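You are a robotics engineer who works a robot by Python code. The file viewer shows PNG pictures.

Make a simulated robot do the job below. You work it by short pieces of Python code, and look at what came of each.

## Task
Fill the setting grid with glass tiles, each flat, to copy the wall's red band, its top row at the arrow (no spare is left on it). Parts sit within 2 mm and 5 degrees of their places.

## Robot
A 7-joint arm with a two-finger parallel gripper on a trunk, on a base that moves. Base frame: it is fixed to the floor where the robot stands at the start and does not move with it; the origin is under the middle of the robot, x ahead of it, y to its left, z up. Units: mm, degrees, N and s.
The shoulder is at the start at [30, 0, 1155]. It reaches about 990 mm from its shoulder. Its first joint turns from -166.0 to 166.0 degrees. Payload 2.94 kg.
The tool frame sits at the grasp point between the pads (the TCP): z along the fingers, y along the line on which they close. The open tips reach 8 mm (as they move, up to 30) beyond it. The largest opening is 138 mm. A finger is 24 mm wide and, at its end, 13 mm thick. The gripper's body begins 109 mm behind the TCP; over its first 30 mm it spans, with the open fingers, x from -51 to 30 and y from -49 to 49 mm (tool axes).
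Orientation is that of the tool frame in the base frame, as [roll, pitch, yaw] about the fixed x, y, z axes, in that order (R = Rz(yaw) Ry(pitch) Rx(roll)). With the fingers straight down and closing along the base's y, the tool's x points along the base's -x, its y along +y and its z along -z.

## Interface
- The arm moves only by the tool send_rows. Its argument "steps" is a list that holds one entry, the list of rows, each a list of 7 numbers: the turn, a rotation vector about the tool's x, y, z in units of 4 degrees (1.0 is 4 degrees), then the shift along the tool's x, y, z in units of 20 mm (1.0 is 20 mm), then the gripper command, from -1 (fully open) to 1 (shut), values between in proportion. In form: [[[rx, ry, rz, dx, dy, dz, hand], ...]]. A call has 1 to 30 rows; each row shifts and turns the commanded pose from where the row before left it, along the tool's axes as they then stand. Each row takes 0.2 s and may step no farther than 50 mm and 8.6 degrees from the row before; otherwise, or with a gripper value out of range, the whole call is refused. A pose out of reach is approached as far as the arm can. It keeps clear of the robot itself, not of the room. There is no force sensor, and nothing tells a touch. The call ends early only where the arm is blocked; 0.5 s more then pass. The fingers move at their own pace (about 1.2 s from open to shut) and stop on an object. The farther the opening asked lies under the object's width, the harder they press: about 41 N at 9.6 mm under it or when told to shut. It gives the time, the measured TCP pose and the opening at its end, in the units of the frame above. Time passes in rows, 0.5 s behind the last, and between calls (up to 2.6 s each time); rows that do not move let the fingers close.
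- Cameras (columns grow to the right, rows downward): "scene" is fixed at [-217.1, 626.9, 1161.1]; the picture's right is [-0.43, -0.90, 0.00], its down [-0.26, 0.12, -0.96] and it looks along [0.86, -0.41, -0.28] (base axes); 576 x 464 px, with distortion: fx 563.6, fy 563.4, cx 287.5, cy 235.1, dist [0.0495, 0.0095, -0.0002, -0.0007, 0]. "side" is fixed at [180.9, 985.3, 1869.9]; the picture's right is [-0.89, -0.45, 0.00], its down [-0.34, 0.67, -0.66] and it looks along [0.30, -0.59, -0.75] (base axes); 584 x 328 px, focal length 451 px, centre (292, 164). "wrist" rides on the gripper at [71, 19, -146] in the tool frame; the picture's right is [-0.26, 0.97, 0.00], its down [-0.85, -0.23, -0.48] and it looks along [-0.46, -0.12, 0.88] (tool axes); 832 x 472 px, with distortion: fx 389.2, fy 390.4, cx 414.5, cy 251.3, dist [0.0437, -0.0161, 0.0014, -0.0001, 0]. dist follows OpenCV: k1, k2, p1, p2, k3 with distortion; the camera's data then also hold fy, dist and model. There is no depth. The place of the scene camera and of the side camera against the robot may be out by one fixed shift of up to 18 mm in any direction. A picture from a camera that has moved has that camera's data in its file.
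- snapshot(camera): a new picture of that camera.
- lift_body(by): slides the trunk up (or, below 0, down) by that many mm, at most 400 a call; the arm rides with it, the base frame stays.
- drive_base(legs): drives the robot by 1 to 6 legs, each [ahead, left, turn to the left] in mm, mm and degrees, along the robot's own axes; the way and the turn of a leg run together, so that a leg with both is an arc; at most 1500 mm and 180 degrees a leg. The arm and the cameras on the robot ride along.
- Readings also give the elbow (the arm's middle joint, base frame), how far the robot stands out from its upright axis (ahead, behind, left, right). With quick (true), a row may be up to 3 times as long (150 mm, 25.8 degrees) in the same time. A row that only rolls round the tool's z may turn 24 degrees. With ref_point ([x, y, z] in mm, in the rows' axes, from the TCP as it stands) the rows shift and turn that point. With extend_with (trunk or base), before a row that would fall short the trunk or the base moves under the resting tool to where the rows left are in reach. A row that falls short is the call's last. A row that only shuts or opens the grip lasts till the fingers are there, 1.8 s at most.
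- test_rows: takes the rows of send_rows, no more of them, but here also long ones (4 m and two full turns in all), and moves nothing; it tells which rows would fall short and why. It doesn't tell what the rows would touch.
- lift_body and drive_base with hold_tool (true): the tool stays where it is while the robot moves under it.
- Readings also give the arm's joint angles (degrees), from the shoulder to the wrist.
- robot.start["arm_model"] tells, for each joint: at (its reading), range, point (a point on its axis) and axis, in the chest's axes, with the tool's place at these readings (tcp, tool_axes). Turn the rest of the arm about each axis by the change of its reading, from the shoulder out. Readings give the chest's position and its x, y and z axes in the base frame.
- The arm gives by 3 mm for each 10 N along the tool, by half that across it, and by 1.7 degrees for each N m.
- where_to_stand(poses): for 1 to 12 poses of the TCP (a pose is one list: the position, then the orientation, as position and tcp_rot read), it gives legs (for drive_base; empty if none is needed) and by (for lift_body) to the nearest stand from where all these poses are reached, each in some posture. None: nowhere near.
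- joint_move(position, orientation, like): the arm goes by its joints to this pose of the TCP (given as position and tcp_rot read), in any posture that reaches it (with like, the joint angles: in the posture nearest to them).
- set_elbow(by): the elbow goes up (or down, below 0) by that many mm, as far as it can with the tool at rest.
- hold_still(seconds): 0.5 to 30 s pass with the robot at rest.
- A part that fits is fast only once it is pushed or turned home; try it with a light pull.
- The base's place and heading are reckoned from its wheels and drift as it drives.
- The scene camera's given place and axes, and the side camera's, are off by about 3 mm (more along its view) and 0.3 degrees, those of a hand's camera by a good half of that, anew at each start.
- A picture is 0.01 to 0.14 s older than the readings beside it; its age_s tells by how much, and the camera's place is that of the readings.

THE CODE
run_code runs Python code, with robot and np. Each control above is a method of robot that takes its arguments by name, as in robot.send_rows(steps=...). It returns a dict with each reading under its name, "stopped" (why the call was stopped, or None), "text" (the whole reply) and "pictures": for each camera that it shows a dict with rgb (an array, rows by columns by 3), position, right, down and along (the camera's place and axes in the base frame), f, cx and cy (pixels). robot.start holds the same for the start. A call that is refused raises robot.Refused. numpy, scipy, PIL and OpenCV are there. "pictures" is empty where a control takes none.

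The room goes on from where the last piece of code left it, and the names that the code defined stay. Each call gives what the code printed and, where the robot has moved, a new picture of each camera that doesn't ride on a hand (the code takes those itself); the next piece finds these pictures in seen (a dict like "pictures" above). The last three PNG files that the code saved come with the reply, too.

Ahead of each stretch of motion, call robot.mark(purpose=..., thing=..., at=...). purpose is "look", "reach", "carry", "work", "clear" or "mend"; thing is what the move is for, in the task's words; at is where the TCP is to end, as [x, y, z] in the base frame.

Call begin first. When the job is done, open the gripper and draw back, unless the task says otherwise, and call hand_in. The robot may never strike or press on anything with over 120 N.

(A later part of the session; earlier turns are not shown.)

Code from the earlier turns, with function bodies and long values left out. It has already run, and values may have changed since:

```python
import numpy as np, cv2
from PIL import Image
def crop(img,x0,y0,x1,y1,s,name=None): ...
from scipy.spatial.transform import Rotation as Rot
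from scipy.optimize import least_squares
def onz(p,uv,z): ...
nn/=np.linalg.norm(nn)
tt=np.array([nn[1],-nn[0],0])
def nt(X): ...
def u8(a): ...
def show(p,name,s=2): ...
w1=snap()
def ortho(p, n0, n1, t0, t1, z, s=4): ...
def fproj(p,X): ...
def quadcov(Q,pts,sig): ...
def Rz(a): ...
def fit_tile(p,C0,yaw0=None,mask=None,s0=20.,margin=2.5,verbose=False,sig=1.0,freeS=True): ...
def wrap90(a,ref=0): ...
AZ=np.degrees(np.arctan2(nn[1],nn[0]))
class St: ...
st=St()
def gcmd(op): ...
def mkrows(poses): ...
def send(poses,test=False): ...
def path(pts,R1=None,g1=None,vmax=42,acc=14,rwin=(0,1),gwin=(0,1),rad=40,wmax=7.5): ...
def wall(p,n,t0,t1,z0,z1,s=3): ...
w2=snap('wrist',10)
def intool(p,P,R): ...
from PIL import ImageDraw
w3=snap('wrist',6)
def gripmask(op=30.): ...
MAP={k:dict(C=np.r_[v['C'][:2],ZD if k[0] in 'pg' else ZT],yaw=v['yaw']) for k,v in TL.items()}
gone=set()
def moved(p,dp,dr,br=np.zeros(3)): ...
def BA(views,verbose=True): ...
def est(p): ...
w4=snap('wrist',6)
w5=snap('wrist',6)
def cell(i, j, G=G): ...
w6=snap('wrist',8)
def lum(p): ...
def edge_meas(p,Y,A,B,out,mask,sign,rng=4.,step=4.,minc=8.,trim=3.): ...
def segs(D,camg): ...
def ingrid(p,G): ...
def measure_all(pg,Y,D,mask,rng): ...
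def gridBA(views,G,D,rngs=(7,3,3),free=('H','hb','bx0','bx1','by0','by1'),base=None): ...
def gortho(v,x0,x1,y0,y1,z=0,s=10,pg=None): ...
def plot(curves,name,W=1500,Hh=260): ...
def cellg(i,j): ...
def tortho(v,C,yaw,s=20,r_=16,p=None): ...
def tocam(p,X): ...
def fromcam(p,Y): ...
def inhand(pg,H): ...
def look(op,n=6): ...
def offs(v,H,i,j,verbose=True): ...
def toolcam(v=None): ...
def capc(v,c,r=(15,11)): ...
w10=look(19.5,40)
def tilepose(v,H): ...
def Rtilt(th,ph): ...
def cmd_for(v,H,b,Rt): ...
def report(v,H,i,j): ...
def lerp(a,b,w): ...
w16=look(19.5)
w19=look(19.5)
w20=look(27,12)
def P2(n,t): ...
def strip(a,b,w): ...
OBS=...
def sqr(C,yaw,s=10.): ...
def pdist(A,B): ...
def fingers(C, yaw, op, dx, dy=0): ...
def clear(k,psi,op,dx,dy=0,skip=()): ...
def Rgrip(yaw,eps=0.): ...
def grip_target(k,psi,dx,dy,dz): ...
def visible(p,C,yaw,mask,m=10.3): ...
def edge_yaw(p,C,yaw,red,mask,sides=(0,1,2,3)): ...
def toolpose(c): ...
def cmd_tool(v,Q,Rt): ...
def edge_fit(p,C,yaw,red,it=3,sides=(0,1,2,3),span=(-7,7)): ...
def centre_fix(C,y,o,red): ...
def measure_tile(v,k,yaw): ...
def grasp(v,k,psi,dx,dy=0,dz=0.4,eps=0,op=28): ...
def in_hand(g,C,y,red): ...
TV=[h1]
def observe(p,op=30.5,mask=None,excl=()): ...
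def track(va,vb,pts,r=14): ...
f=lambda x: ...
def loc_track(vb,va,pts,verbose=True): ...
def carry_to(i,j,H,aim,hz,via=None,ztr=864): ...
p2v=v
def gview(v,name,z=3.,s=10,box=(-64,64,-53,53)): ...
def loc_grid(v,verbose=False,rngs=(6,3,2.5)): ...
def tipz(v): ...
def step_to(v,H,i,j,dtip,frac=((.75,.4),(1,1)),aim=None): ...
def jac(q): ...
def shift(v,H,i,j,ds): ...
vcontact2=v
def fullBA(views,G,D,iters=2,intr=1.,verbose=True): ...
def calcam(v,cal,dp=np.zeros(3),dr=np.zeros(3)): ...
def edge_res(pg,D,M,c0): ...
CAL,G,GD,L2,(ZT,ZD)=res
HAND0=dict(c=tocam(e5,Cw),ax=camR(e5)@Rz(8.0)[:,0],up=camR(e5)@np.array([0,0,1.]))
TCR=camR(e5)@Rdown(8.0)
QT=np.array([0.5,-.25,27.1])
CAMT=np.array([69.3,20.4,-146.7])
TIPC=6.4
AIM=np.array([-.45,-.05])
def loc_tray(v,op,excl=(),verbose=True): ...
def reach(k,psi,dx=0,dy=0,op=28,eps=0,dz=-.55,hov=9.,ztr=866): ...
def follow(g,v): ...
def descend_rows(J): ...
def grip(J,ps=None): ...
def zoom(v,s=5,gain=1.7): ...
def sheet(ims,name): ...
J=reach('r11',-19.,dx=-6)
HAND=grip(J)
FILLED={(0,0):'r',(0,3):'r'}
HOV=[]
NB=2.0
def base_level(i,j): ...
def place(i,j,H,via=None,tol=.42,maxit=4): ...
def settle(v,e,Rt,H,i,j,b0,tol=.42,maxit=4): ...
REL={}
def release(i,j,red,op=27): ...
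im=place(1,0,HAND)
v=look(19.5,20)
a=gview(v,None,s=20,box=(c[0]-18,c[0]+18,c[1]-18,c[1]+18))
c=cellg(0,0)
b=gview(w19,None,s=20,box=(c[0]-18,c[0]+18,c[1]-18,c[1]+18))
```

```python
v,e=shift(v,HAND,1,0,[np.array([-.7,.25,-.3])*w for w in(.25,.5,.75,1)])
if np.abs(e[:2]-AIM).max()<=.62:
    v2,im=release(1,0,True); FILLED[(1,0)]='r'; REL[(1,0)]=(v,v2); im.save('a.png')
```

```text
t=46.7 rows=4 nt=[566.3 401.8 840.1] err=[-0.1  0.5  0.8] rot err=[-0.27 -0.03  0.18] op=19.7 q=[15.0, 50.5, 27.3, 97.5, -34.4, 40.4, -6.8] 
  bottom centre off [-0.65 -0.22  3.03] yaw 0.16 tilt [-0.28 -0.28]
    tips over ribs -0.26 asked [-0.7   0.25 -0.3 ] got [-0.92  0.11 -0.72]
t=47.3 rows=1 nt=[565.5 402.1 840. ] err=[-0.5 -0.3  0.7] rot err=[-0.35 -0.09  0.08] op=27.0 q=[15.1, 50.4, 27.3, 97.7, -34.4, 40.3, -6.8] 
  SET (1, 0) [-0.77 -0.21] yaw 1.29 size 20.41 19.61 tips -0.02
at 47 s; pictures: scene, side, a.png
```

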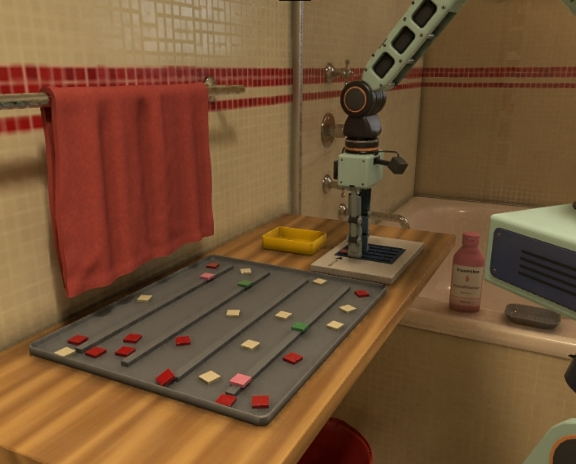

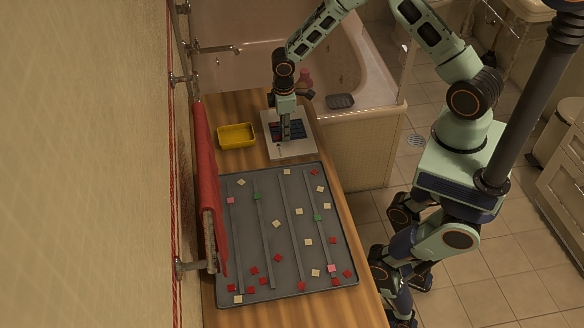

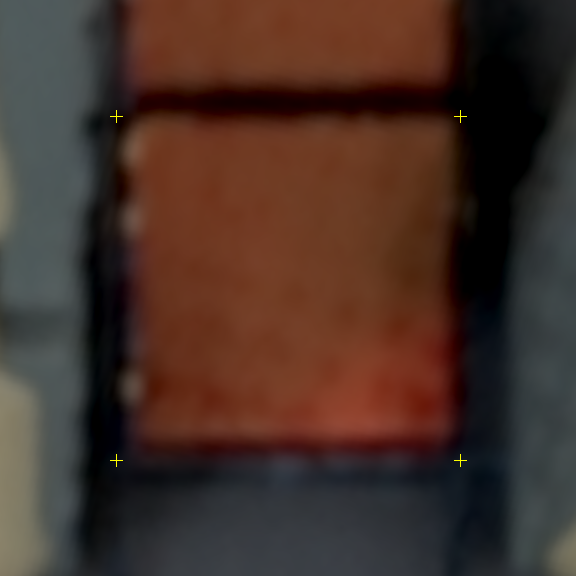

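```python
AIM=np.array([-.3,0.])
def settle(v,e,Rt,H,i,j,b0,tol=.6,maxit=3):
    for it in range(maxit+1):
        d=AIM-e[:2]; hgt=tipz(v)-TIPC-b0; ya=np.degrees(np.arctan2(Rt[1,0],Rt[0,0])); st.v=v; st.e=e
        if np.abs(d).max()<=tol-.1*abs(ya) and hgt<1.0 and abs(ya)<1: break
        assert it<maxit,'not centred'
        dz=0.35-hgt if hgt>.5 else (0. if hgt>0 else .4-hgt)
        if hgt<2: d=d*.8
        fr=((.5,.3),(.85,.62),(1,.88),(1,1)) if hgt>2 else ((.33,.33),(.67,.67),(1,1))
        if abs(ya)>.6:
            a=(st.P.copy(),st.R.copy()); P1=a[0]+Rz(G['yaw'])@np.r_[d,dz]; R1=Rz(-ya*.8)@a[1]; off=QT+TCR.T@(H['c']-HAND0['c']); P1=P1+a[1]@off-R1@off; ps=[]
            for wl,wz in fr:
                P,R=lerp(a,(P1,R1),wl); P[2]=a[0][2]+dz*wz; ps.append((P,R,st.g))
            send(ps); v=look(19.5,8); e,Rt=report(v,H,i,j); print('    tips',round(tipz(v)-TIPC-b0,2))
        else:
            v,e=shift(v,H,i,j,[np.r_[d*wl,dz*wz] for wl,wz in fr]); Rt=tilepose(v,H)[1]
    v2,im=release(i,j,H['red']); FILLED[(i,j)]='r' if H['red'] else 'c'; st.v=v2; REL[(i,j)]=(v,v2); return im
_place=place
def place(i,j,H,via=None,tol=.6,maxit=3): return _place(i,j,H,via,tol,maxit)
J=reach('c3',wrap90(MAP['c3']['yaw']-AZ)); show(J['v'],'a.png',1)
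HAND=grip(J); im=place(2,0,HAND); sheet([zoom(J['g'],4),zoom(REL[(2,0)][0],4),im],'b.png')
```

```text
c3 clearance (14.4, 'rib2', 636.9)
t=50.1 rows=12 nt=[584.  100.  831.8] err=[-1.3  1.1 -0.9] rot err=[-0.27 -0.31  0.08] op=28.1 q=[-20.5, 44.2, 24.1, 112.4, -34.8, 30.6, 33.6] 
  tray fit: d [-0.06 -0.29  1.11 -0.26  0.08  0.12] cam-cmd [-0.5  -0.37 -0.11] {'r5': [-0.4, 0.1], 'r7': [0.5, -0.8], 'r10': [-1.1, 0.4], 'c2': [-0.3, 0.9], 'c5': [-1.7, 0.6], 'c8': [3.3, -1.1], 'g1': [2.8, -0.6]}
  c3: moved [-0.14 -0.88] size 19.87 x 19.81 yaw map -2.97 now -3.05 [-4.0, -1.9, -2.6, -3.2]
  tool now [-0.32 -0.34  8.48]
t=51.4 rows=5 nt=[583.  100.9 824.2] err=[-1.6 -0.7  0.5] rot err=[-0.24 -0.17  0.18] op=19.5 q=[-21.0, 45.3, 23.3, 112.2, -35.3, 29.7, 34.1] 
  height by reading minus plan -0.68
  in hand: pre-grip [-0.45 -0.75  0.46] now [0.34 0.   0.46] edges {0: (-0.5, 10.83), 2: (0.1, 9.2), 3: (-0.2, 9.45)}
t=54.2 rows=12 nt=[551.3 401.1 843.5] err=[0.1 0.1 0.6] rot err=[-0.19 -0.14  0.28] op=19.5 q=[16.6, 48.6, 27.4, 100.7, -33.8, 39.0, -7.8] 
  bottom centre off [0.08 0.91 6.51] yaw 0.26 tilt [-0.17 -0.17]
    tips 3.47
    held edges {0: (0.9, 10.16), 2: (-0.3, 10.92), 3: (1.2, 9.41)}
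t=55.2 rows=4 nt=[551.6 400.8 841.3] err=[-0.1  1.5  1.5] rot err=[-0.19 -0.14  0.28] op=19.5 q=[16.5, 48.9, 27.2, 100.6, -34.0, 38.7, -7.7] 
  bottom centre off [0.39 0.27 4.02] yaw 0.24 tilt [-0.11 -0.22]
    tips over ribs 0.97 asked [-0.38 -0.91 -3.12] got [ 0.31 -0.64 -2.49]
t=55.8 rows=3 nt=[551.1 401.  841.1] err=[-0.   1.6  1.9] rot err=[-0.13 -0.22  0.28] op=19.5 q=[16.6, 48.9, 27.2, 100.7, -34.0, 38.5, -7.9] 
  bottom centre off [0.01 0.11 3.78] yaw 0.28 tilt [-0.03 -0.16]
    tips over ribs 0.77 asked [-0.55 -0.22 -0.62] got [-0.38 -0.16 -0.24]
t=56.5 rows=1 nt=[550.7 402.4 839.5] err=[0.5 0.2 0.3] rot err=[-0.13 -0.22  0.28] op=27.2 q=[16.7, 48.9, 27.1, 100.9, -34.1, 38.4, -7.9] 
  SET (2, 0) [0.1  0.09] yaw 0.63 size 19.84 19.68 tips 0.11
at 57 s; pictures: scene, side, a.png, b.png
```

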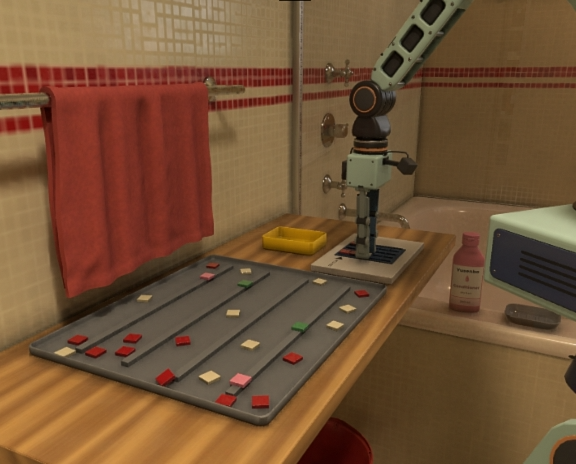

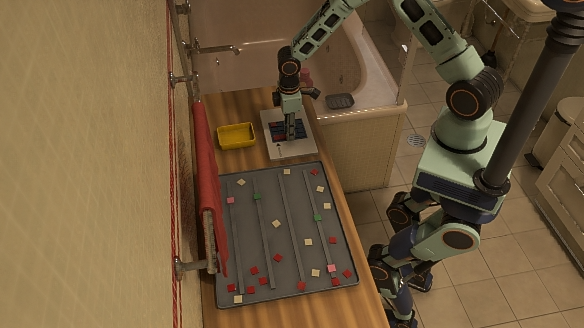

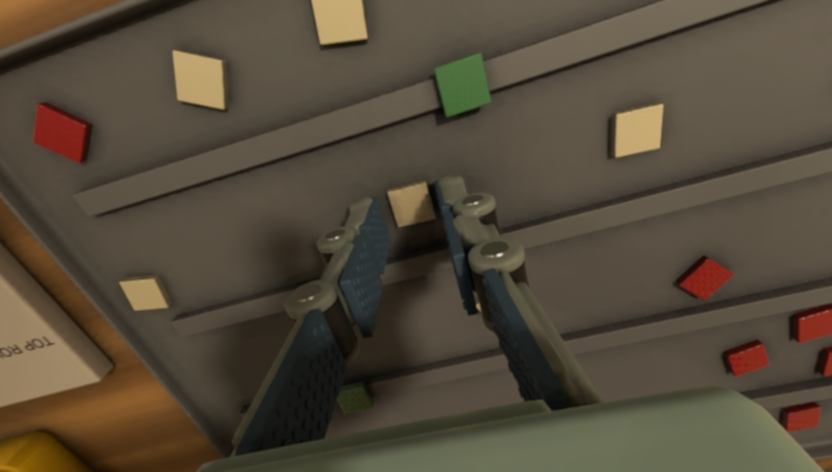

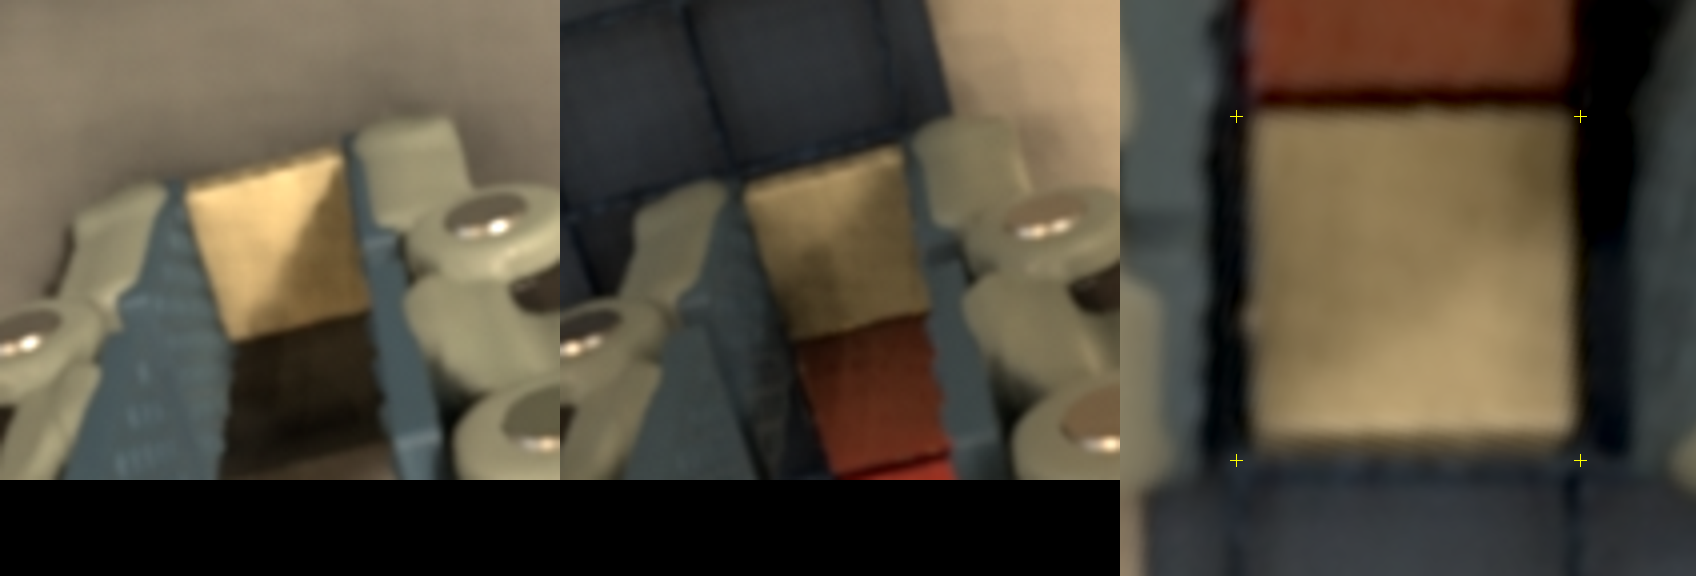

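```python
from scipy.sparse import lil_matrix
def trayBA(views,verbose=True):
    global ZD
    names=sorted({k for v in views for k in v.get('obs',{})}); ix={k:i for i,k in enumerate(names)}; nv=len(views); isd=np.array([k[0] in 'pg' for k in names])
    base=[calcam(v,CAL) for v in views]; U=[np.array([o['uv'] for o in v['obs'].values()]) for v in views]; I=[[ix[k] for k in v['obs']] for v in views]
    pcs=[(v['cmd'][0]+v['cmd'][1]@CAMT) if v.get('free',False) else None for v in views]
    def unpack(x):
        L=x[3+6*nv:].reshape(-1,2); z=np.where(isd,x[0],ZT)+(L-[660,230])@x[1:3]/1000
        return np.c_[L,z],[moved(b,x[3+6*i:6+6*i],x[6+6*i:9+6*i]) for i,b in enumerate(base)]
    def f(x):
        L,cams=unpack(x); y=x[3:3+6*nv].reshape(-1,6); out=[x[1:3]/1.]
        for i,c in enumerate(cams):
            out+=[y[i,:3]/.6,y[i,3:]/.1,(c['position']-pcs[i])/np.array([1.2,1.2,.5]) if pcs[i] is not None else np.zeros(3)]
            if len(I[i]): out.append((fproj(c,L[I[i]])-U[i]).ravel()/.3)
        return np.concatenate(out)
    x=np.r_[ZD,0,0,np.concatenate([v['d'] for v in views]),np.concatenate([MAP[k]['C'][:2] for k in names])]
    r=least_squares(f,x,loss='soft_l1',f_scale=1.5,max_nfev=20); x=r.x; L,cams=unpack(x); ZD=x[0]
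    print('ZD',round(ZD,2),'slope',x[1:3].round(2),'cost',round(2*r.cost,1),len(r.fun)-len(x))
    for i,(v,c) in enumerate(zip(views,cams)):
        v['est']=c; v['d']=x[3+6*i:9+6*i]
        if verbose: print(v['d'].round(2),None if pcs[i] is None else (c['position']-pcs[i]).round(2),{k:e.round(1).tolist() for k,e in zip(v['obs'],fproj(c,L[I[i]])-U[i]) if np.abs(e).max()>.45})
    for k,l in zip(names,L): MAP[k]['C']=l.copy()
    return x
for v in TV+[w2,w3]: v['free']=True
for v,k in zip(TV,('r13','r11','c3')): 
    q=est(v); keep=set(gone); gone.clear(); gone.update({'r12','r13'}|({'r11'} if k=='c3' else set())); observe(q,28,excl=(k,)); gone.update(keep); v['obs']=q['obs']
BASEV=[w1,w2,w3,w4,w5]
x=trayBA(BASEV+TV); print('w5 over tile top',w5['est']['position'][2]-ZT)
print({k:nt(v['C'])[:2].tolist() for k,v in MAP.items() if k not in gone})
```

```text
ZD 804.54 slope [-0.16  0.79] cost 33.6 71
[-0.19  0.13  0.2   0.02  0.03 -0.03] None {'r7': [0.0, 0.5]}
[-0.83 -0.44  0.01 -0.02  0.02  0.03] [ 1.45 -0.19  0.42] {}
[ 0.35  0.23  0.52  0.03 -0.06 -0.  ] [0.73 0.82 0.13] {}
[-0.11 -0.49 -0.1  -0.04  0.01  0.01] None {}
[ 0.38  0.45 -0.84  0.04 -0.    0.02] None {}
[ 0.46  0.4  -0.28 -0.01 -0.   -0.07] [-1.09 -0.54 -0.19] {}
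[ 0.1  -0.7   0.69 -0.08  0.   -0.  ] [-0.99  0.17 -0.64] {}
[-0.14  0.19 -0.03 -0.07  0.08  0.05] [-0.58  0.11 -1.26] {}
w5 over tile top 173.78711484206804
{'r1': [503.9, -120.5], 'r2': [540.8, -137.1], 'r3': [630.1, -128.7], 'r4': [513.7, -13.2], 'r5': [673.8, -35.7], 'r6': [724.4, -94.7], 'r7': [742.0, -59.8], 'r8': [759.4, -113.4], 'r9': [808.0, -96.6], 'r10': [503.9, 240.3], 'c1': [585.6, -101.4], 'c2': [582.0, -5.6], 'c4': [498.0, 105.8], 'c5': [503.2, 169.4], 'c6': [657.8, 73.7], 'c7': [795.4, -131.9], 'c8': [588.7, 259.0], 'c9': [735.1, 247.4], 'p1': [541.6, -100.6], 'p2': [775.5, 178.8], 'g1': [538.1, 64.2], 'g2': [695.4, 176.9], 'r14': [808.4, 248.1], 'c10': [821.2, 60.9]}
at 57 s; pictures: none, as the robot has not moved
```

```python
Lg=st.log; Pm=np.array([l[0] for l in Lg]); E=np.array([l[2]-l[0] for l in Lg]); ER=np.array([np.degrees(Rot.from_matrix(l[3]@l[1].T).as_rotvec()) for l in Lg])
# one sample per visit: the ends of the long moves
idx=[0]+[i for i in range(1,len(Lg)) if np.linalg.norm(Pm[i]-Pm[i-1])>50]
for i in idx: print(nt(Pm[i]),E[i].round(1),ER[i].round(2))
c0=Pm[idx].mean(0)
f=lambda x: np.r_[((x[:3]+np.cross(np.radians(x[3:]),Pm[idx]-c0)-E[idx])/.7).ravel(),((x[3:]-ER[idx])/.15).ravel()]
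r=least_squares(f,np.zeros(6)); print(r.x.round(2),np.std(r.fun)); dR=Rot.from_rotvec(np.radians(r.x[3:])).as_matrix(); dT=r.x[:3]
fix=lambda P,R:(c0+dT+dR@(P-c0),dR@R)
st.P,st.R=fix(st.P,st.R); st.log=[]
ALLV={id(v):v for v in [w2,w3,w4,w5,w6,w10,w16,w20,p2v,vcontact2]+TV}
for v in ALLV.values(): v['cmd']=fix(*v['cmd'])
fv=[w2,w3,w6,p2v]+TV
a=np.array([v['cmd'][1].T@(v['est']['position']-v['cmd'][0]) for v in fv]); b=np.array([v['cmd'][1].T@(toolpose(v['est'])[0]-v['cmd'][0]) for v in fv])
print(np.c_[a,b].round(2)); CAMT=a.mean(0); QT=b.mean(0); HOV.clear()
x=trayBA(BASEV+TV,False); print([(v['est']['position']-v['cmd'][0]-v['cmd'][1]@CAMT).round(2).tolist() for v in TV], w5['est']['position'][2]-ZT)
```

```text
[659.2 231.4 930. ] [ 0.7 -0.   0.9] [-0.23  0.17  0.09]
[659.1 229.2 827. ] [-0.   0.9  0.4] [-0.23  0.17 -0.21]
[593.5 404.9 843. ] [0.4 0.4 1.4] [-0.04 -0.28  0.32]
[733.4 190.  833.5] [-1.4 -0.1  0.7] [-0.   -0.    0.32]
[588.3 467.7 843.5] [-1.9 -0.5  0.9] [-0.24  0.06 -0.13]
[728.5  51.4 832.7] [-0.7  0.2 -0. ] [-0.38 -0.13  0.12]
[566.9 402.  842.7] [ 1.9 -0.6  1.4] [-0.33  0.05  0.18]
[584.4 101.7 832.7] [-1.3  1.1 -0.9] [-0.27 -0.31  0.08]
[551.1 401.1 842.9] [0.1 0.1 0.6] [-0.19 -0.14  0.28]
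[-0.25  0.17  0.59 -0.2  -0.05  0.1 ] 1.085324773286388
[[  67.45   19.12 -146.8    -0.64   -1.39   27.36]
 [  68.07   20.58 -146.53   -0.19   -0.06   27.56]
 [  69.6    19.84 -145.64    0.04   -0.36   27.98]
 [  71.37   19.8  -145.26    2.17   -0.5    28.49]
 [  70.06   19.5  -146.45    0.98    0.01   27.44]
 [  69.57   20.27 -146.38    0.17   -0.81   27.2 ]
 [  69.43   20.34 -145.32   -0.03   -0.7    28.24]]
ZD 804.35 slope [-0.06  0.51] cost 30.9 71
[[-0.67, -0.59, 0.07], [-0.41, 0.23, 0.03], [-0.31, 0.28, -0.87]] 173.6553958046693
at 57 s; pictures: none, as the robot has not moved
```

```python
def follow(g,v,k=None):
    c=calcam(g,CAL); pc=v['est']['position']+(g['cmd'][0]+g['cmd'][1]@CAMT)-(v['cmd'][0]+v['cmd'][1]@CAMT)
    q=dict(c); q['position']=pc; q['rgb']=g['rgb']; obs=observe(q,19.5,g['mask'],(k,)); ks=[a for a in obs if a in v['obs']]
    Lm=np.array([onz(v['est'],v['obs'][a]['uv'],MAP[a]['C'][2])[0] for a in ks]); uv=np.array([obs[a]['uv'] for a in ks])
    def f(x):
        c=calcam(g,CAL,x[:3],x[3:]); out=[x[3:]/.1,(c['position']-pc)/np.array([.8,.8,.45])]
        if ks: out.append((fproj(c,Lm)-uv).ravel()/0.25)
        return np.concatenate(out)
    x=least_squares(f,np.r_[pc-c['position'],0,0,0],loss='soft_l1',f_scale=1.5).x; g['est']=calcam(g,CAL,x[:3],x[3:]); g['d']=x
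    print('  descent error',(g['est']['position']-pc).round(2),len(ks),'marks')
def grip(J,ps=None):
    ps=descend_rows(J) if ps is None else ps; P,R=(ps[-1][:2] if ps else (st.P,st.R))
    send(ps+([(P,R,st.g)] if ps else [])+[(P,R,gcmd(15))])
    g=look(19.5,8); follow(g,J['v'],J['k']); J['g']=g
    assert 18.8<st.op<20.5,'grip missed'
    gone.add(J['k']); J['H']=in_hand(g,J['C'],J['y'],J['k'][0]=='r'); return J['H']
def centre_fix(C,y,o,red):
    far=o[0][2]-(9.72 if red else 9.9); near=-(o[2][2]-(10.6 if red else 9.9))
    return C+Rz(y)[:,0]*((far+near)/2 if abs(far-near)<.8 else far)
_reach=reach
def reach(*a,**kw):
    J=_reach(*a,**kw); J['v']['free']=True; trayBA(BASEV[:3]+TV[-5:],False)
    J['C'],J['y']=measure_tile(J['v'],J['k'],J['y']); print('  tool after map update',(Rz(J['y']).T@(toolpose(J['v']['est'])[0]-J['C'])).round(2)); return J
def cycle(k,cellij,**kw):
    global J,HAND
    J=reach(k,kw.pop('psi',wrap90(MAP[k]['yaw']-AZ)),**kw); show(J['v'],'a.png',1)
    HAND=grip(J); im=place(*cellij,HAND); sheet([zoom(J['g'],4),zoom(REL[cellij][0],4,2.4),im],'b.png')
cycle('c2',(2,3)); gview(st.v,'c.png',s=8)
```

```text
c2 clearance (17.3, 'rib2', 636.5)
t=59.9 rows=14 nt=[583.6  -6.3 833.3] err=[ 0.8  1.  -0.2] rot err=[-0.17 -0.11  0.13] op=27.9 q=[-34.3, 45.3, 24.0, 109.3, -33.1, 32.4, 47.4] 
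  tray fit: d [ 0.62 -0.01  0.69 -0.11 -0.05  0.01] cam-cmd [-0.29  1.24  0.07] {'r4': [1.1, 0.2], 'r6': [1.1, -1.1], 'c1': [-0.7, 0.7], 'c4': [-5.6, -0.2], 'g1': [0.3, 0.2]}
  c2: moved [-0.06 -0.13] size 19.72 x 19.64 yaw map -5.32 now -5.39 [-5.8, -4.9, -5.3, -5.3]
  tool now [0.81 0.84 8.71]
ZD 803.98 slope [-0.14  0.63] cost 32.0 62
  c2: moved [-0.09  0.06] size 19.68 x 19.60 yaw map -5.32 now -5.37 [-5.8, -4.9, -5.3, -5.3]
  tool after map update [0.95 0.78 8.33]
t=61.2 rows=5 nt=[580.9  -5.2 824.3] err=[-0.3 -0.4 -0.3] rot err=[-0.22 -0.02 -0.27] op=20.0 q=[-34.9, 46.2, 23.1, 109.4, -33.4, 31.3, 48.2] 
  descent error [-0.23  0.15  0.52] 5 marks
  in hand: pre-grip [0.44 0.32 0.09] now [-0.04  0.    0.09] edges {0: (-0.5, 9.41), 2: (-0.8, 10.37), 3: (0.0, 9.35)}
t=64.9 rows=16 nt=[550.4 467.3 843.1] err=[ 0.8 -0.9 -0.1] rot err=[-0.02  0.03  0.08] op=20.0 q=[21.8, 53.4, 28.8, 91.3, -33.9, 44.3, -15.5] 
  bottom centre off [-0.55  0.13  5.12] yaw 0.21 tilt [-0.05  0.06]
    tips 2.56
    held edges {0: (1.1, 10.11), 2: (-0.5, 10.76), 3: (-0.3, 9.33)}
t=65.7 rows=4 nt=[549.4 466.4 841.2] err=[-0.8 -1.   0.2] rot err=[-0.02  0.03  0.08] op=20.0 q=[21.8, 53.5, 28.7, 91.2, -33.9, 44.1, -15.5] 
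  bottom centre off [-0.4   0.28  3.35] yaw 0.19 tilt [-0.1   0.08]
    tips over ribs 0.79 asked [ 0.25 -0.13 -2.21] got [ 0.15  0.16 -1.77]
t=66.3 rows=1 nt=[549.3 466.4 841.2] err=[-0.9 -1.   0.2] rot err=[0.06 0.09 0.08] op=26.7 q=[21.8, 53.5, 28.7, 91.2, -33.9, 44.1, -15.5] 
  SET (2, 3) [-0.43  0.02] yaw 0.3 size 19.95 19.53 tips 0.77
at 66 s; pictures: scene, side, a.png, b.png, c.png
```

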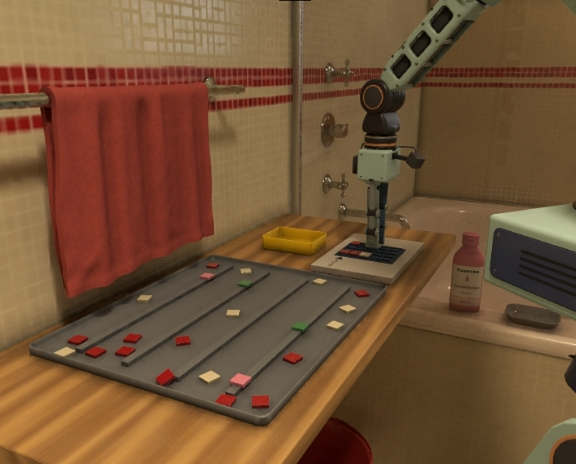

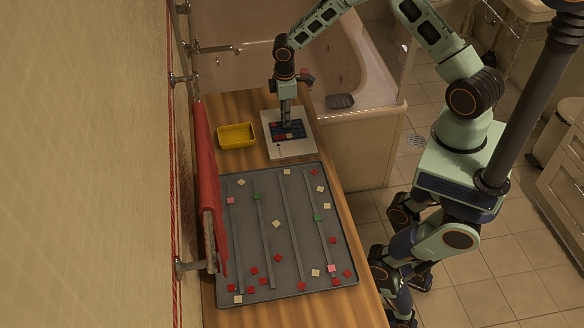

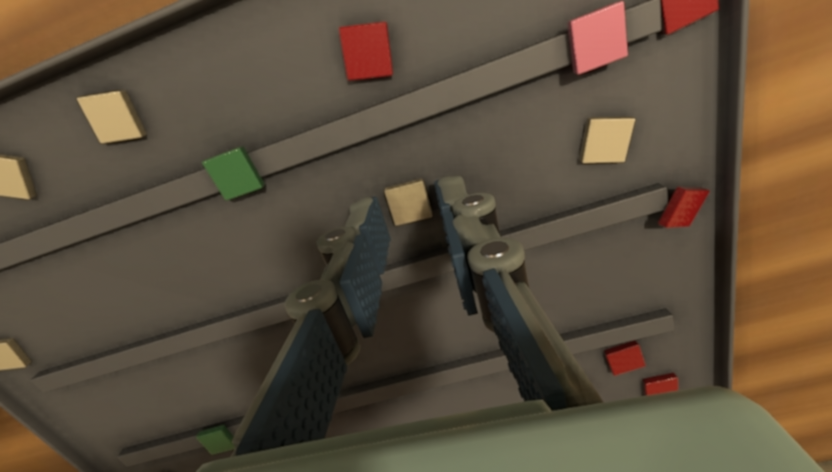

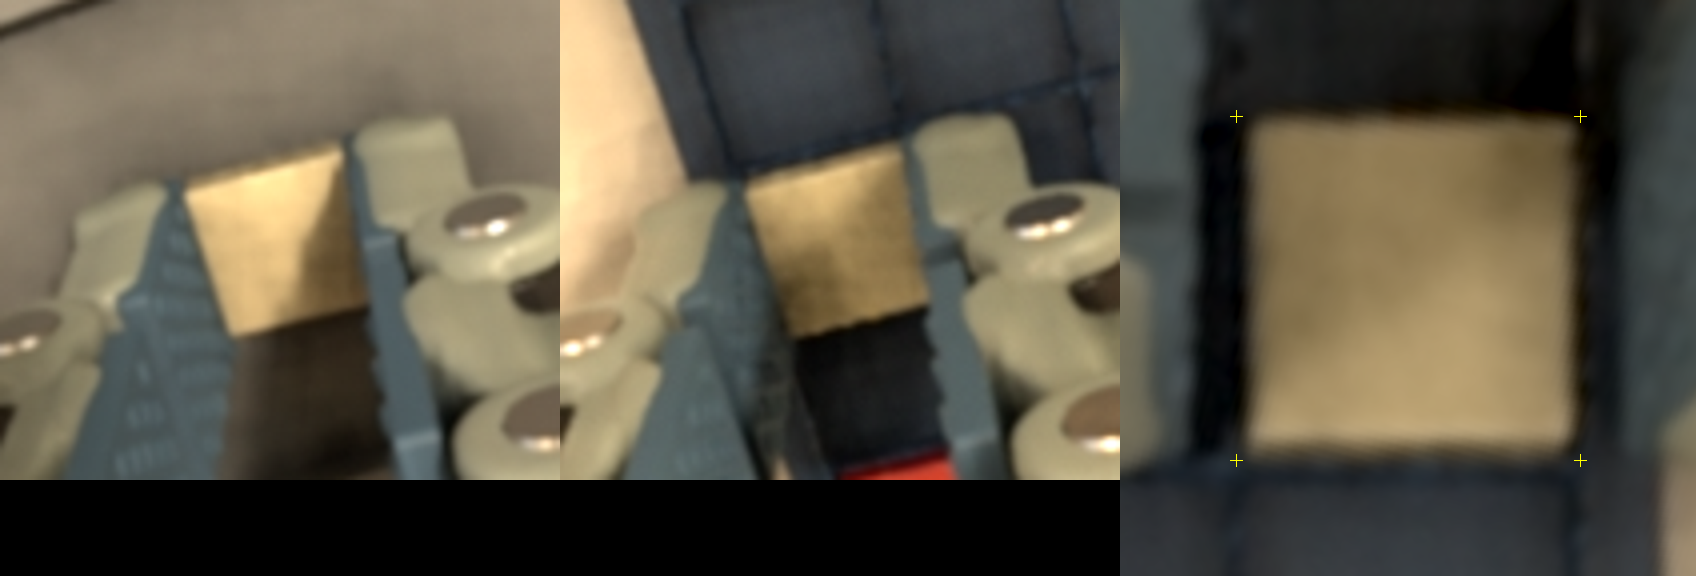

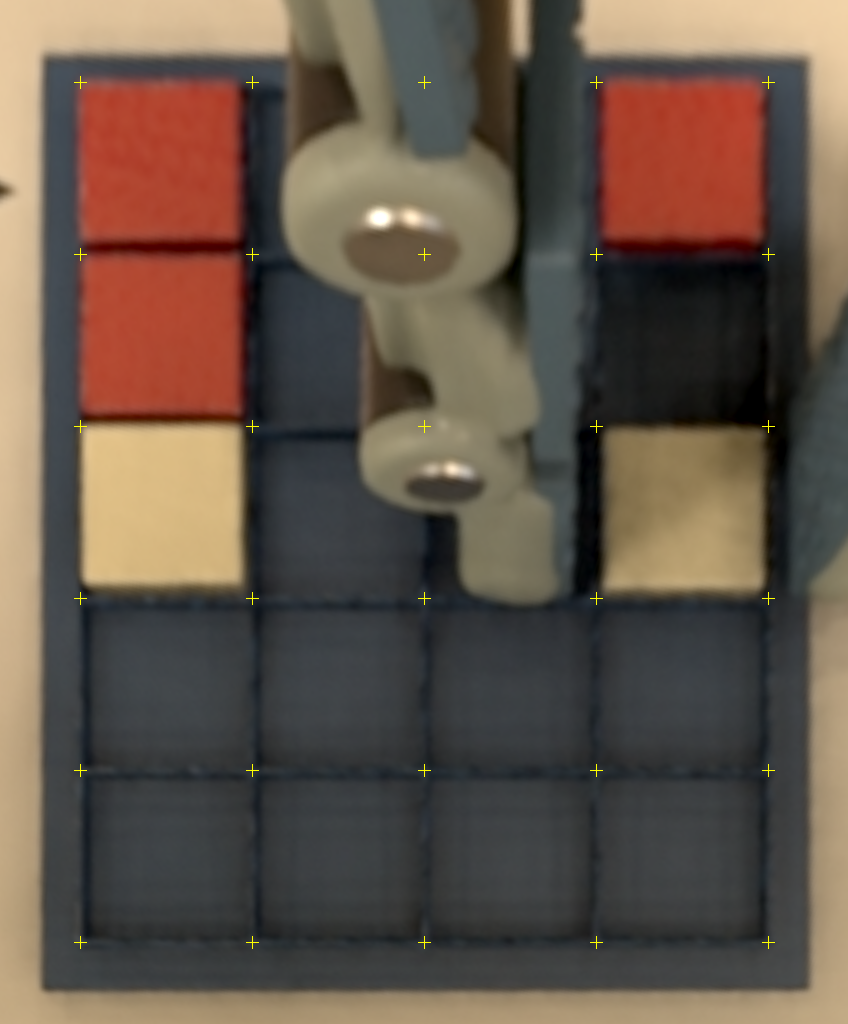

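```python
cycle('c6',(4,0)); gview(st.v,'c.png',s=7)
```

```text
c6 clearance (11.2, 'rib3', 721.1)
t=69.5 rows=14 nt=[658.   72.8 833.3] err=[ 0.1  0.2 -0.2] rot err=[ 0.09 -0.05 -0.02] op=28.2 q=[-19.5, 53.8, 32.7, 95.9, -40.1, 42.6, 9.3] 
  tray fit: d [ 0.09 -0.8  -0.12 -0.14 -0.03  0.  ] cam-cmd [-0.12  0.25 -0.54] {'r5': [0.2, -0.5], 'r6': [-0.5, -0.1], 'c9': [0.7, 0.3], 'p2': [-0.1, 0.0], 'r14': [-0.6, -0.1]}
  c6: moved [-0.15 -0.05] size 19.68 x 19.79 yaw map 24.44 now 24.72 [24.9, 25.9, 24.7, 24.0]
  tool now [0.54 0.02 8.03]
ZD 804.15 slope [-0.33  1.02] cost 38.9 75
  c6: moved [-0.18 -0.03] size 19.68 x 19.79 yaw map 24.44 now 24.71 [24.9, 25.9, 24.7, 24.0]
  tool after map update [0.52 0.02 8.07]
t=70.9 rows=5 nt=[657.6  73.9 824.3] err=[ 0.8 -0.4 -0.6] rot err=[ 0.09 -0.05 -0.02] op=19.5 q=[-19.8, 54.5, 32.0, 95.9, -40.6, 41.6, 9.6] 
  descent error [-0.44 -0.59  0.13] 5 marks
  in hand: pre-grip [ 0.39 -0.11  0.28] now [0.47 0.   0.28] edges {0: (0.3, 10.02), 2: (1.8, 9.85), 3: (0.1, 9.08)}
t=73.9 rows=13 nt=[508.6 402.7 843.9] err=[ 1.4 -1.  -0.8] rot err=[-0.25 -0.13  0.18] op=19.5 q=[21.1, 45.3, 27.8, 108.4, -36.1, 34.9, -7.6] 
  bottom centre off [-0.05  0.08  6.7 ] yaw 0.24 tilt [-0.31 -0.39]
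    tips 3.79
    held edges {0: (0.8, 10.05), 2: (-1.2, 11.14), 3: (4.5, 9.06)}
t=74.9 rows=4 nt=[507.9 401.4 841.3] err=[ 0.3 -0.2  0.1] rot err=[0.   0.2  0.18] op=19.5 q=[21.3, 45.9, 27.9, 108.1, -35.8, 35.2, -8.0] 
  bottom centre off [-0.3   0.79  3.95] yaw 0.18 tilt [-0.49  0.04]
    tips over ribs 1.17 asked [-0.25 -0.08 -3.44] got [-0.25  0.71 -2.75]
t=75.6 rows=3 nt=[507.8 401.2 841.3] err=[-0.3  0.4  0.9] rot err=[0.   0.2  0.18] op=19.5 q=[21.3, 45.9, 27.9, 108.1, -35.8, 35.1, -8.0] 
  bottom centre off [-0.33  1.01  3.94] yaw 0.18 tilt [-0.43  0.04]
    tips over ribs 1.16 asked [-0.   -0.63 -0.82] got [-0.03  0.23 -0.01]
t=76.7 rows=3 nt=[508.2 402.5 839.2] err=[ 0.3  0.3 -0.4] rot err=[0.   0.2  0.18] op=19.5 q=[21.3, 46.1, 27.7, 108.0, -36.0, 35.0, -8.0] 
  bottom centre off [-0.31 -0.36  2.65] yaw 0.19 tilt [-0.44  0.  ]
    tips over ribs -0.14 asked [ 0.02 -0.81 -0.81] got [ 0.02 -1.37 -1.28]
t=77.2 rows=1 nt=[508.2 402.4 839.3] err=[ 0.2  0.4 -0.3] rot err=[-0.02  0.06  0.18] op=26.5 q=[21.1, 46.0, 27.6, 108.1, -36.0, 34.8, -7.9] 
  SET (4, 0) [-0.39  0.62] yaw -0.31 size 20.29 19.17 tips -0.15
at 77 s; pictures: scene, side, a.png, b.png, c.png
```

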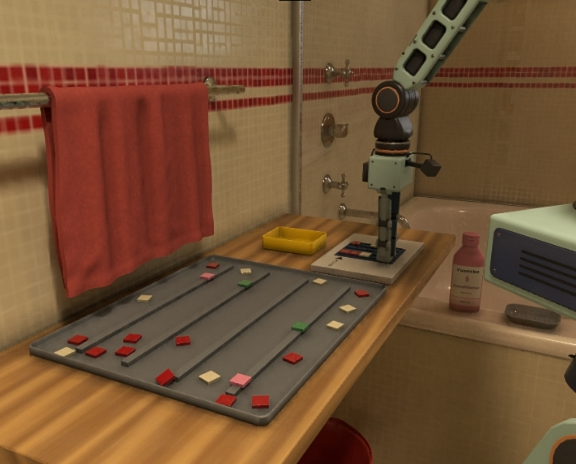

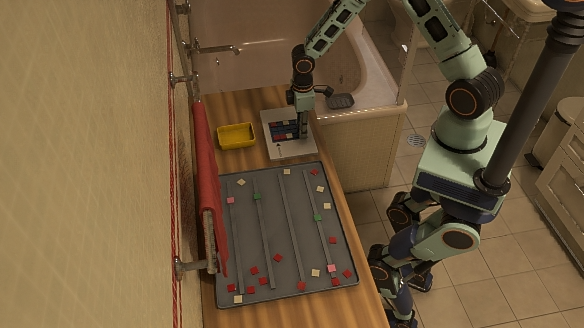

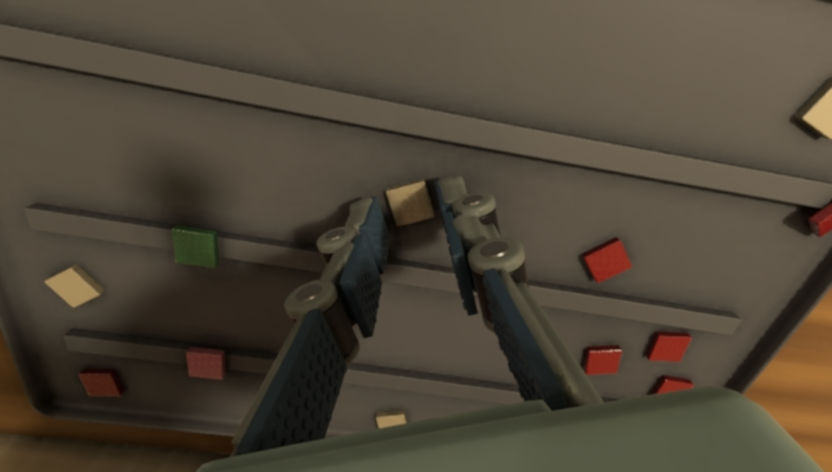

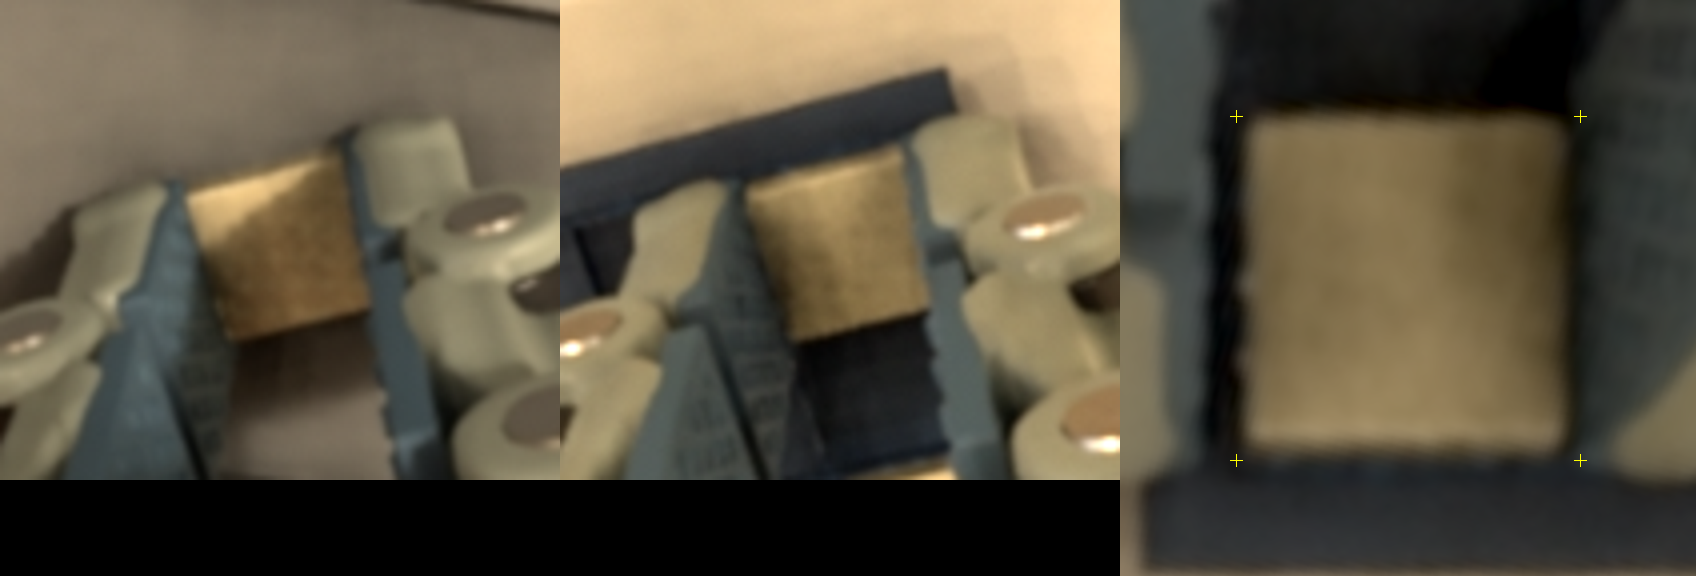

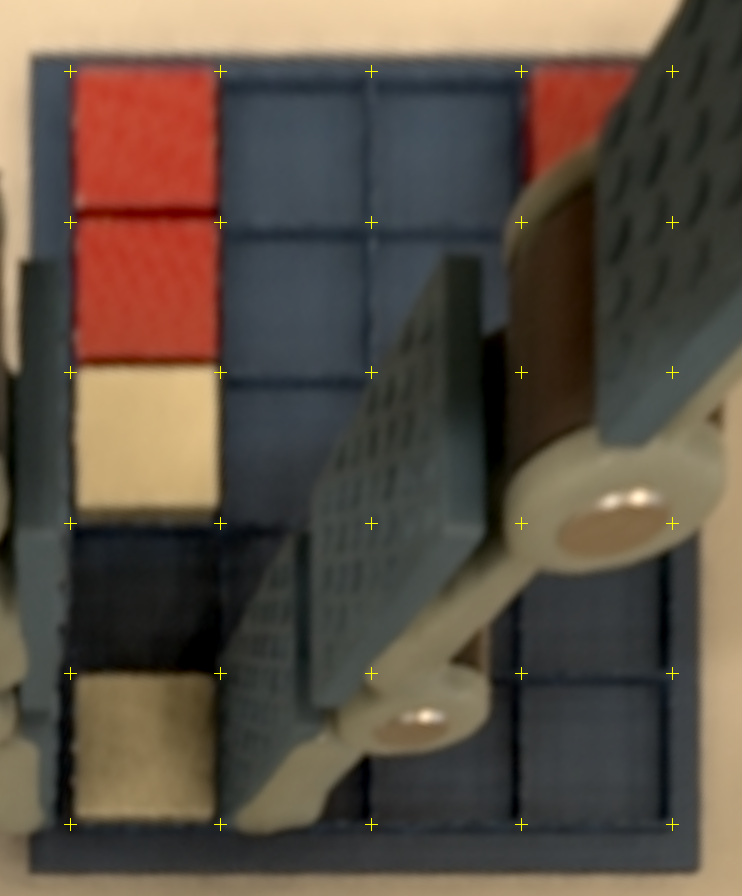

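```python
cycle('c1',(4,3)); vc1=J['v']; gview(st.v,'c.png',s=7)
```

```text
c1 clearance (10.0, 'rib2', 647.0)
t=81.0 rows=17 nt=[ 585.5 -102.7  833.7] err=[-0.5  0.2  0. ] rot err=[-0.29  0.22 -0.15] op=28.0 q=[-47.2, 48.5, 22.0, 100.9, -28.1, 36.4, 66.8] 
  tray fit: d [ 0.03  0.53  1.39 -0.04 -0.09 -0.07] cam-cmd [1.29 1.78 0.35] {'r2': [0.8, 0.8], 'r4': [-0.5, -0.2], 'r5': [0.7, -0.3], 'p1': [0.2, -0.1], 'g1': [-0.8, 0.2]}
  c1: moved [ 0.24 -0.3 ] size 19.75 x 19.56 yaw map -19.33 now -19.40 [-19.6, -18.7, -20.3, -19.2]
  tool now [1.22 1.44 8.68]
ZD 803.75 slope [-0.34  1.07] cost 49.3 79
  c1: moved [ 0.05 -0.3 ] size 19.74 x 19.55 yaw map -19.33 now -19.35 [-19.5, -18.6, -20.3, -19.1]
  tool after map update [1.25 1.43 8.59]
t=82.3 rows=5 nt=[ 584.6 -101.3  824.3] err=[ 0.4  0.2 -0.3] rot err=[-0.19  0.25 -0.05] op=19.5 q=[-47.7, 49.2, 21.4, 101.2, -28.5, 35.2, 67.2] 
  descent error [-0.49  0.17  0.18] 5 marks
  in hand: pre-grip [ 0.37 -0.21  0.34] now [0.28 0.   0.34] edges {0: (-0.5, 9.84), 2: (-1.2, 10.03), 3: (-0.4, 9.61)}
t=86.3 rows=18 nt=[507.8 465.  842.6] err=[ 0.   0.8 -2.1] rot err=[-0.07  0.18 -0.42] op=19.5 q=[26.0, 50.0, 28.7, 98.8, -34.8, 40.7, -15.8] 
  bottom centre off [0.25 1.21 5.12] yaw -0.18 tilt [-0.31  0.12]
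    tips 2.25
    held edges {0: (-0.1, 10.23), 2: (-1.9, 10.91), 3: (-2.1, 9.62)}
t=87.2 rows=4 nt=[507.2 466.3 840.7] err=[ 0.   0.7 -2.1] rot err=[-0.07  0.18 -0.42] op=19.5 q=[26.0, 50.2, 28.6, 98.7, -34.9, 40.6, -15.9] 
  bottom centre off [-0.36  0.03  4.04] yaw -0.21 tilt [-0.28  0.06]
    tips over ribs 1.2 asked [-0.55 -1.21 -1.9 ] got [-0.61 -1.19 -1.08]
t=88.0 rows=3 nt=[507.3 466.3 840.7] err=[ 0.1  0.8 -1.2] rot err=[-0.07  0.18 -0.42] op=19.5 q=[26.0, 50.3, 28.5, 98.7, -34.9, 40.5, -15.9] 
  bottom centre off [-0.45  0.11  3.08] yaw -0.21 tilt [-0.27  0.09]
    tips over ribs 0.23 asked [ 0.05 -0.02 -0.85] got [-0.09  0.08 -0.96]
t=88.6 rows=1 nt=[507.4 466.2 840.7] err=[ 0.1  0.9 -1.2] rot err=[0.01 0.24 0.08] op=26.8 q=[26.0, 50.3, 28.6, 98.7, -35.0, 40.5, -16.1] 
  SET (4, 3) [ 0.04 -0.03] yaw -0.07 size 19.98 19.57 tips 0.17
at 89 s; pictures: scene, side, a.png, b.png, c.png
```

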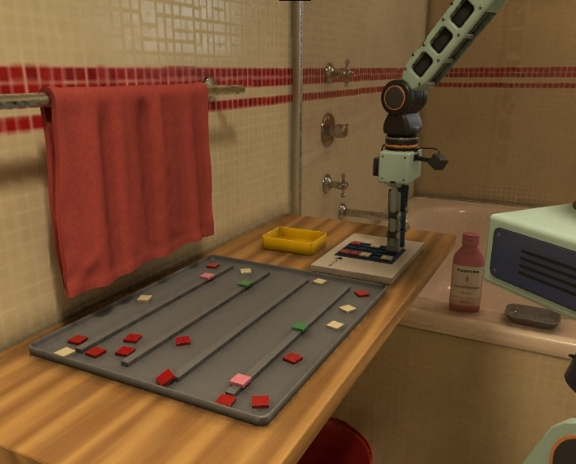

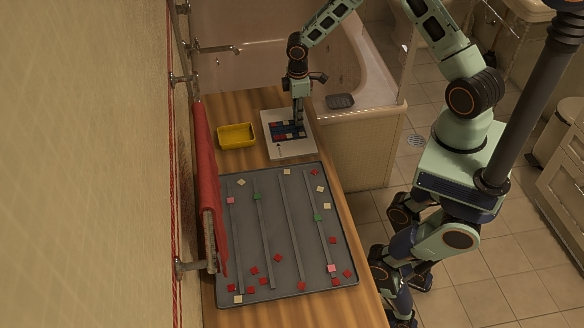

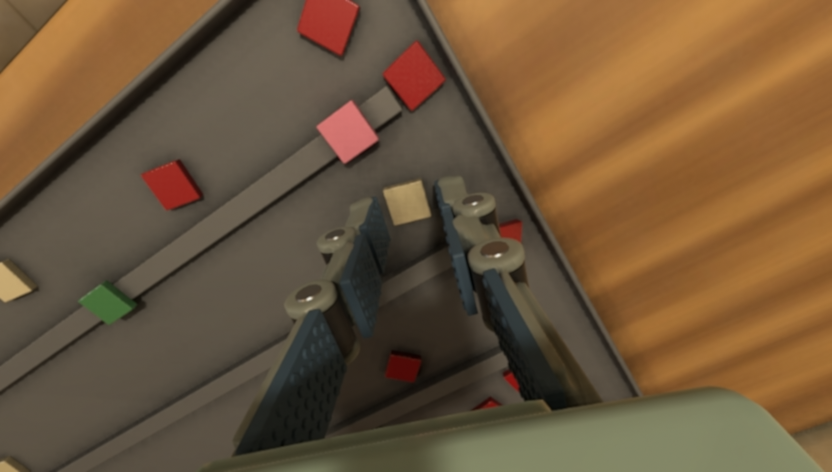

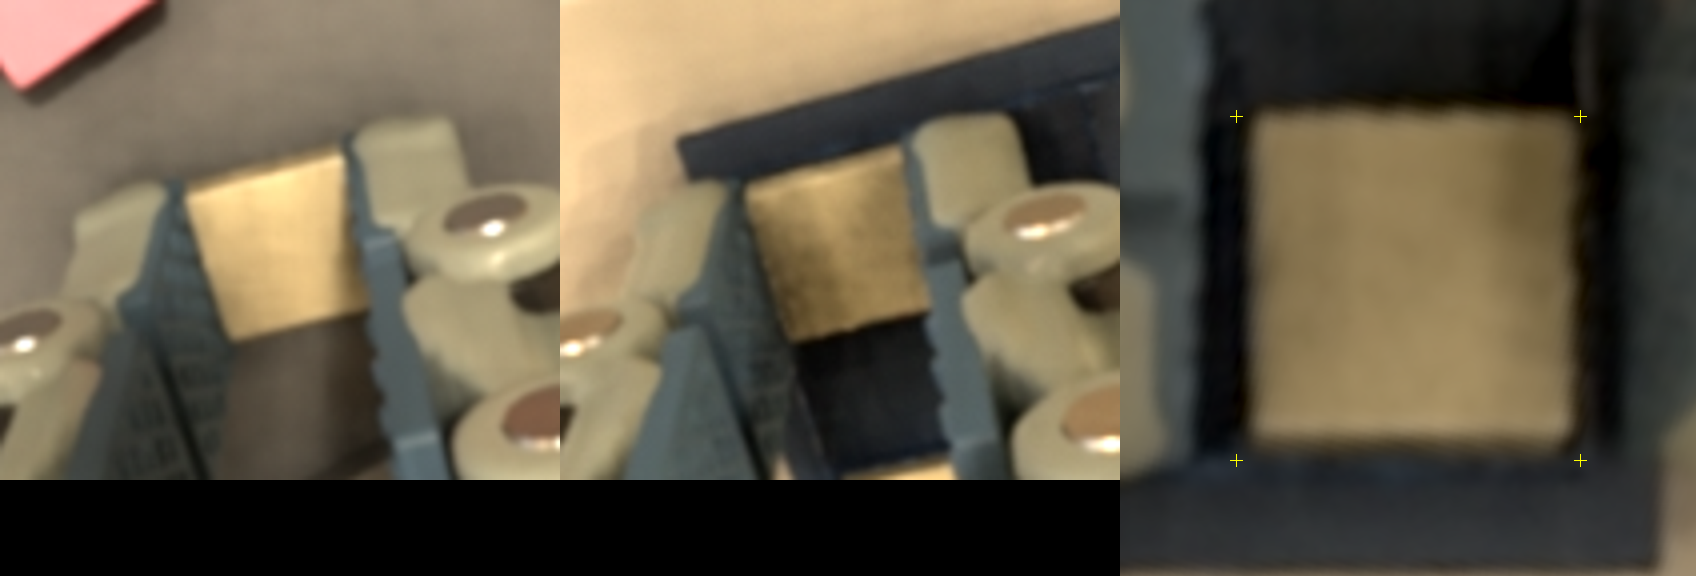

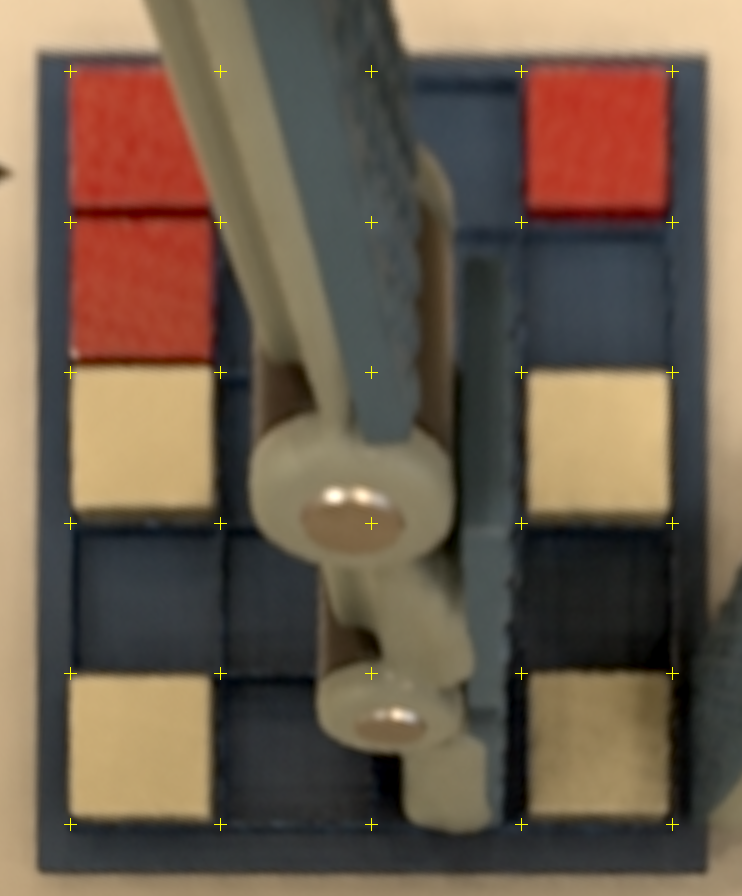

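```python
x=trayBA(BASEV+TV,False); print('w5',w5['est']['position'][2]-ZT)
def ovl(v,n0,n1,t0,t1,z,s=6,extra=(),gain=1.9):
    im=Image.fromarray(u8(ortho(est(v),n0,n1,t0,t1,z,s)*gain)); d=ImageDraw.Draw(im)
    px=lambda Q:[((q@tt[:2]-t0)*s,(n1-q@nn[:2])*s) for q in Q]
    for o in OBS.values(): p_=px(o); d.line(p_+p_[:1],fill='cyan')
    for o in extra: p_=px(o); d.line(p_+p_[:1],fill='yellow')
    for n_ in range(int(n0//10+1)*10,int(n1),10): d.line([0,(n1-n_)*s,8,(n1-n_)*s],fill='white'); d.text((10,(n1-n_)*s-5),str(n_),fill='white')
    for t_ in range(int(t0//10+1)*10,int(t1),10): d.line([(t_-t0)*s,im.height-8,(t_-t0)*s,im.height],fill='white'); d.text(((t_-t0)*s-10,im.height-20),str(t_),fill='white')
    return im
vc3,vc2,vc6=TV[2],TV[3],TV[4]
sheet([ovl(vc1,465,660,-170,-80,ZT+2),ovl(vc2,465,660,-170,-80,ZT+2),ovl(w1,465,660,-170,-80,ZT+2)],'a.png')
sheet([ovl(vc3,465,640,210,300,ZT+2),ovl(w2,465,640,210,300,ZT+2),ovl(w3,465,640,210,300,ZT+2)],'b.png')
sheet([ovl(vc6,640,800,-150,0,ZT+2,5),ovl(TV[1],640,800,-150,0,ZT+2,5)],'c.png')
```

```text
ZD 803.99 slope [-0.27  1.27] cost 61.7 108
w5 173.4933137445272
at 89 s; pictures: a.png, b.png, c.png
```

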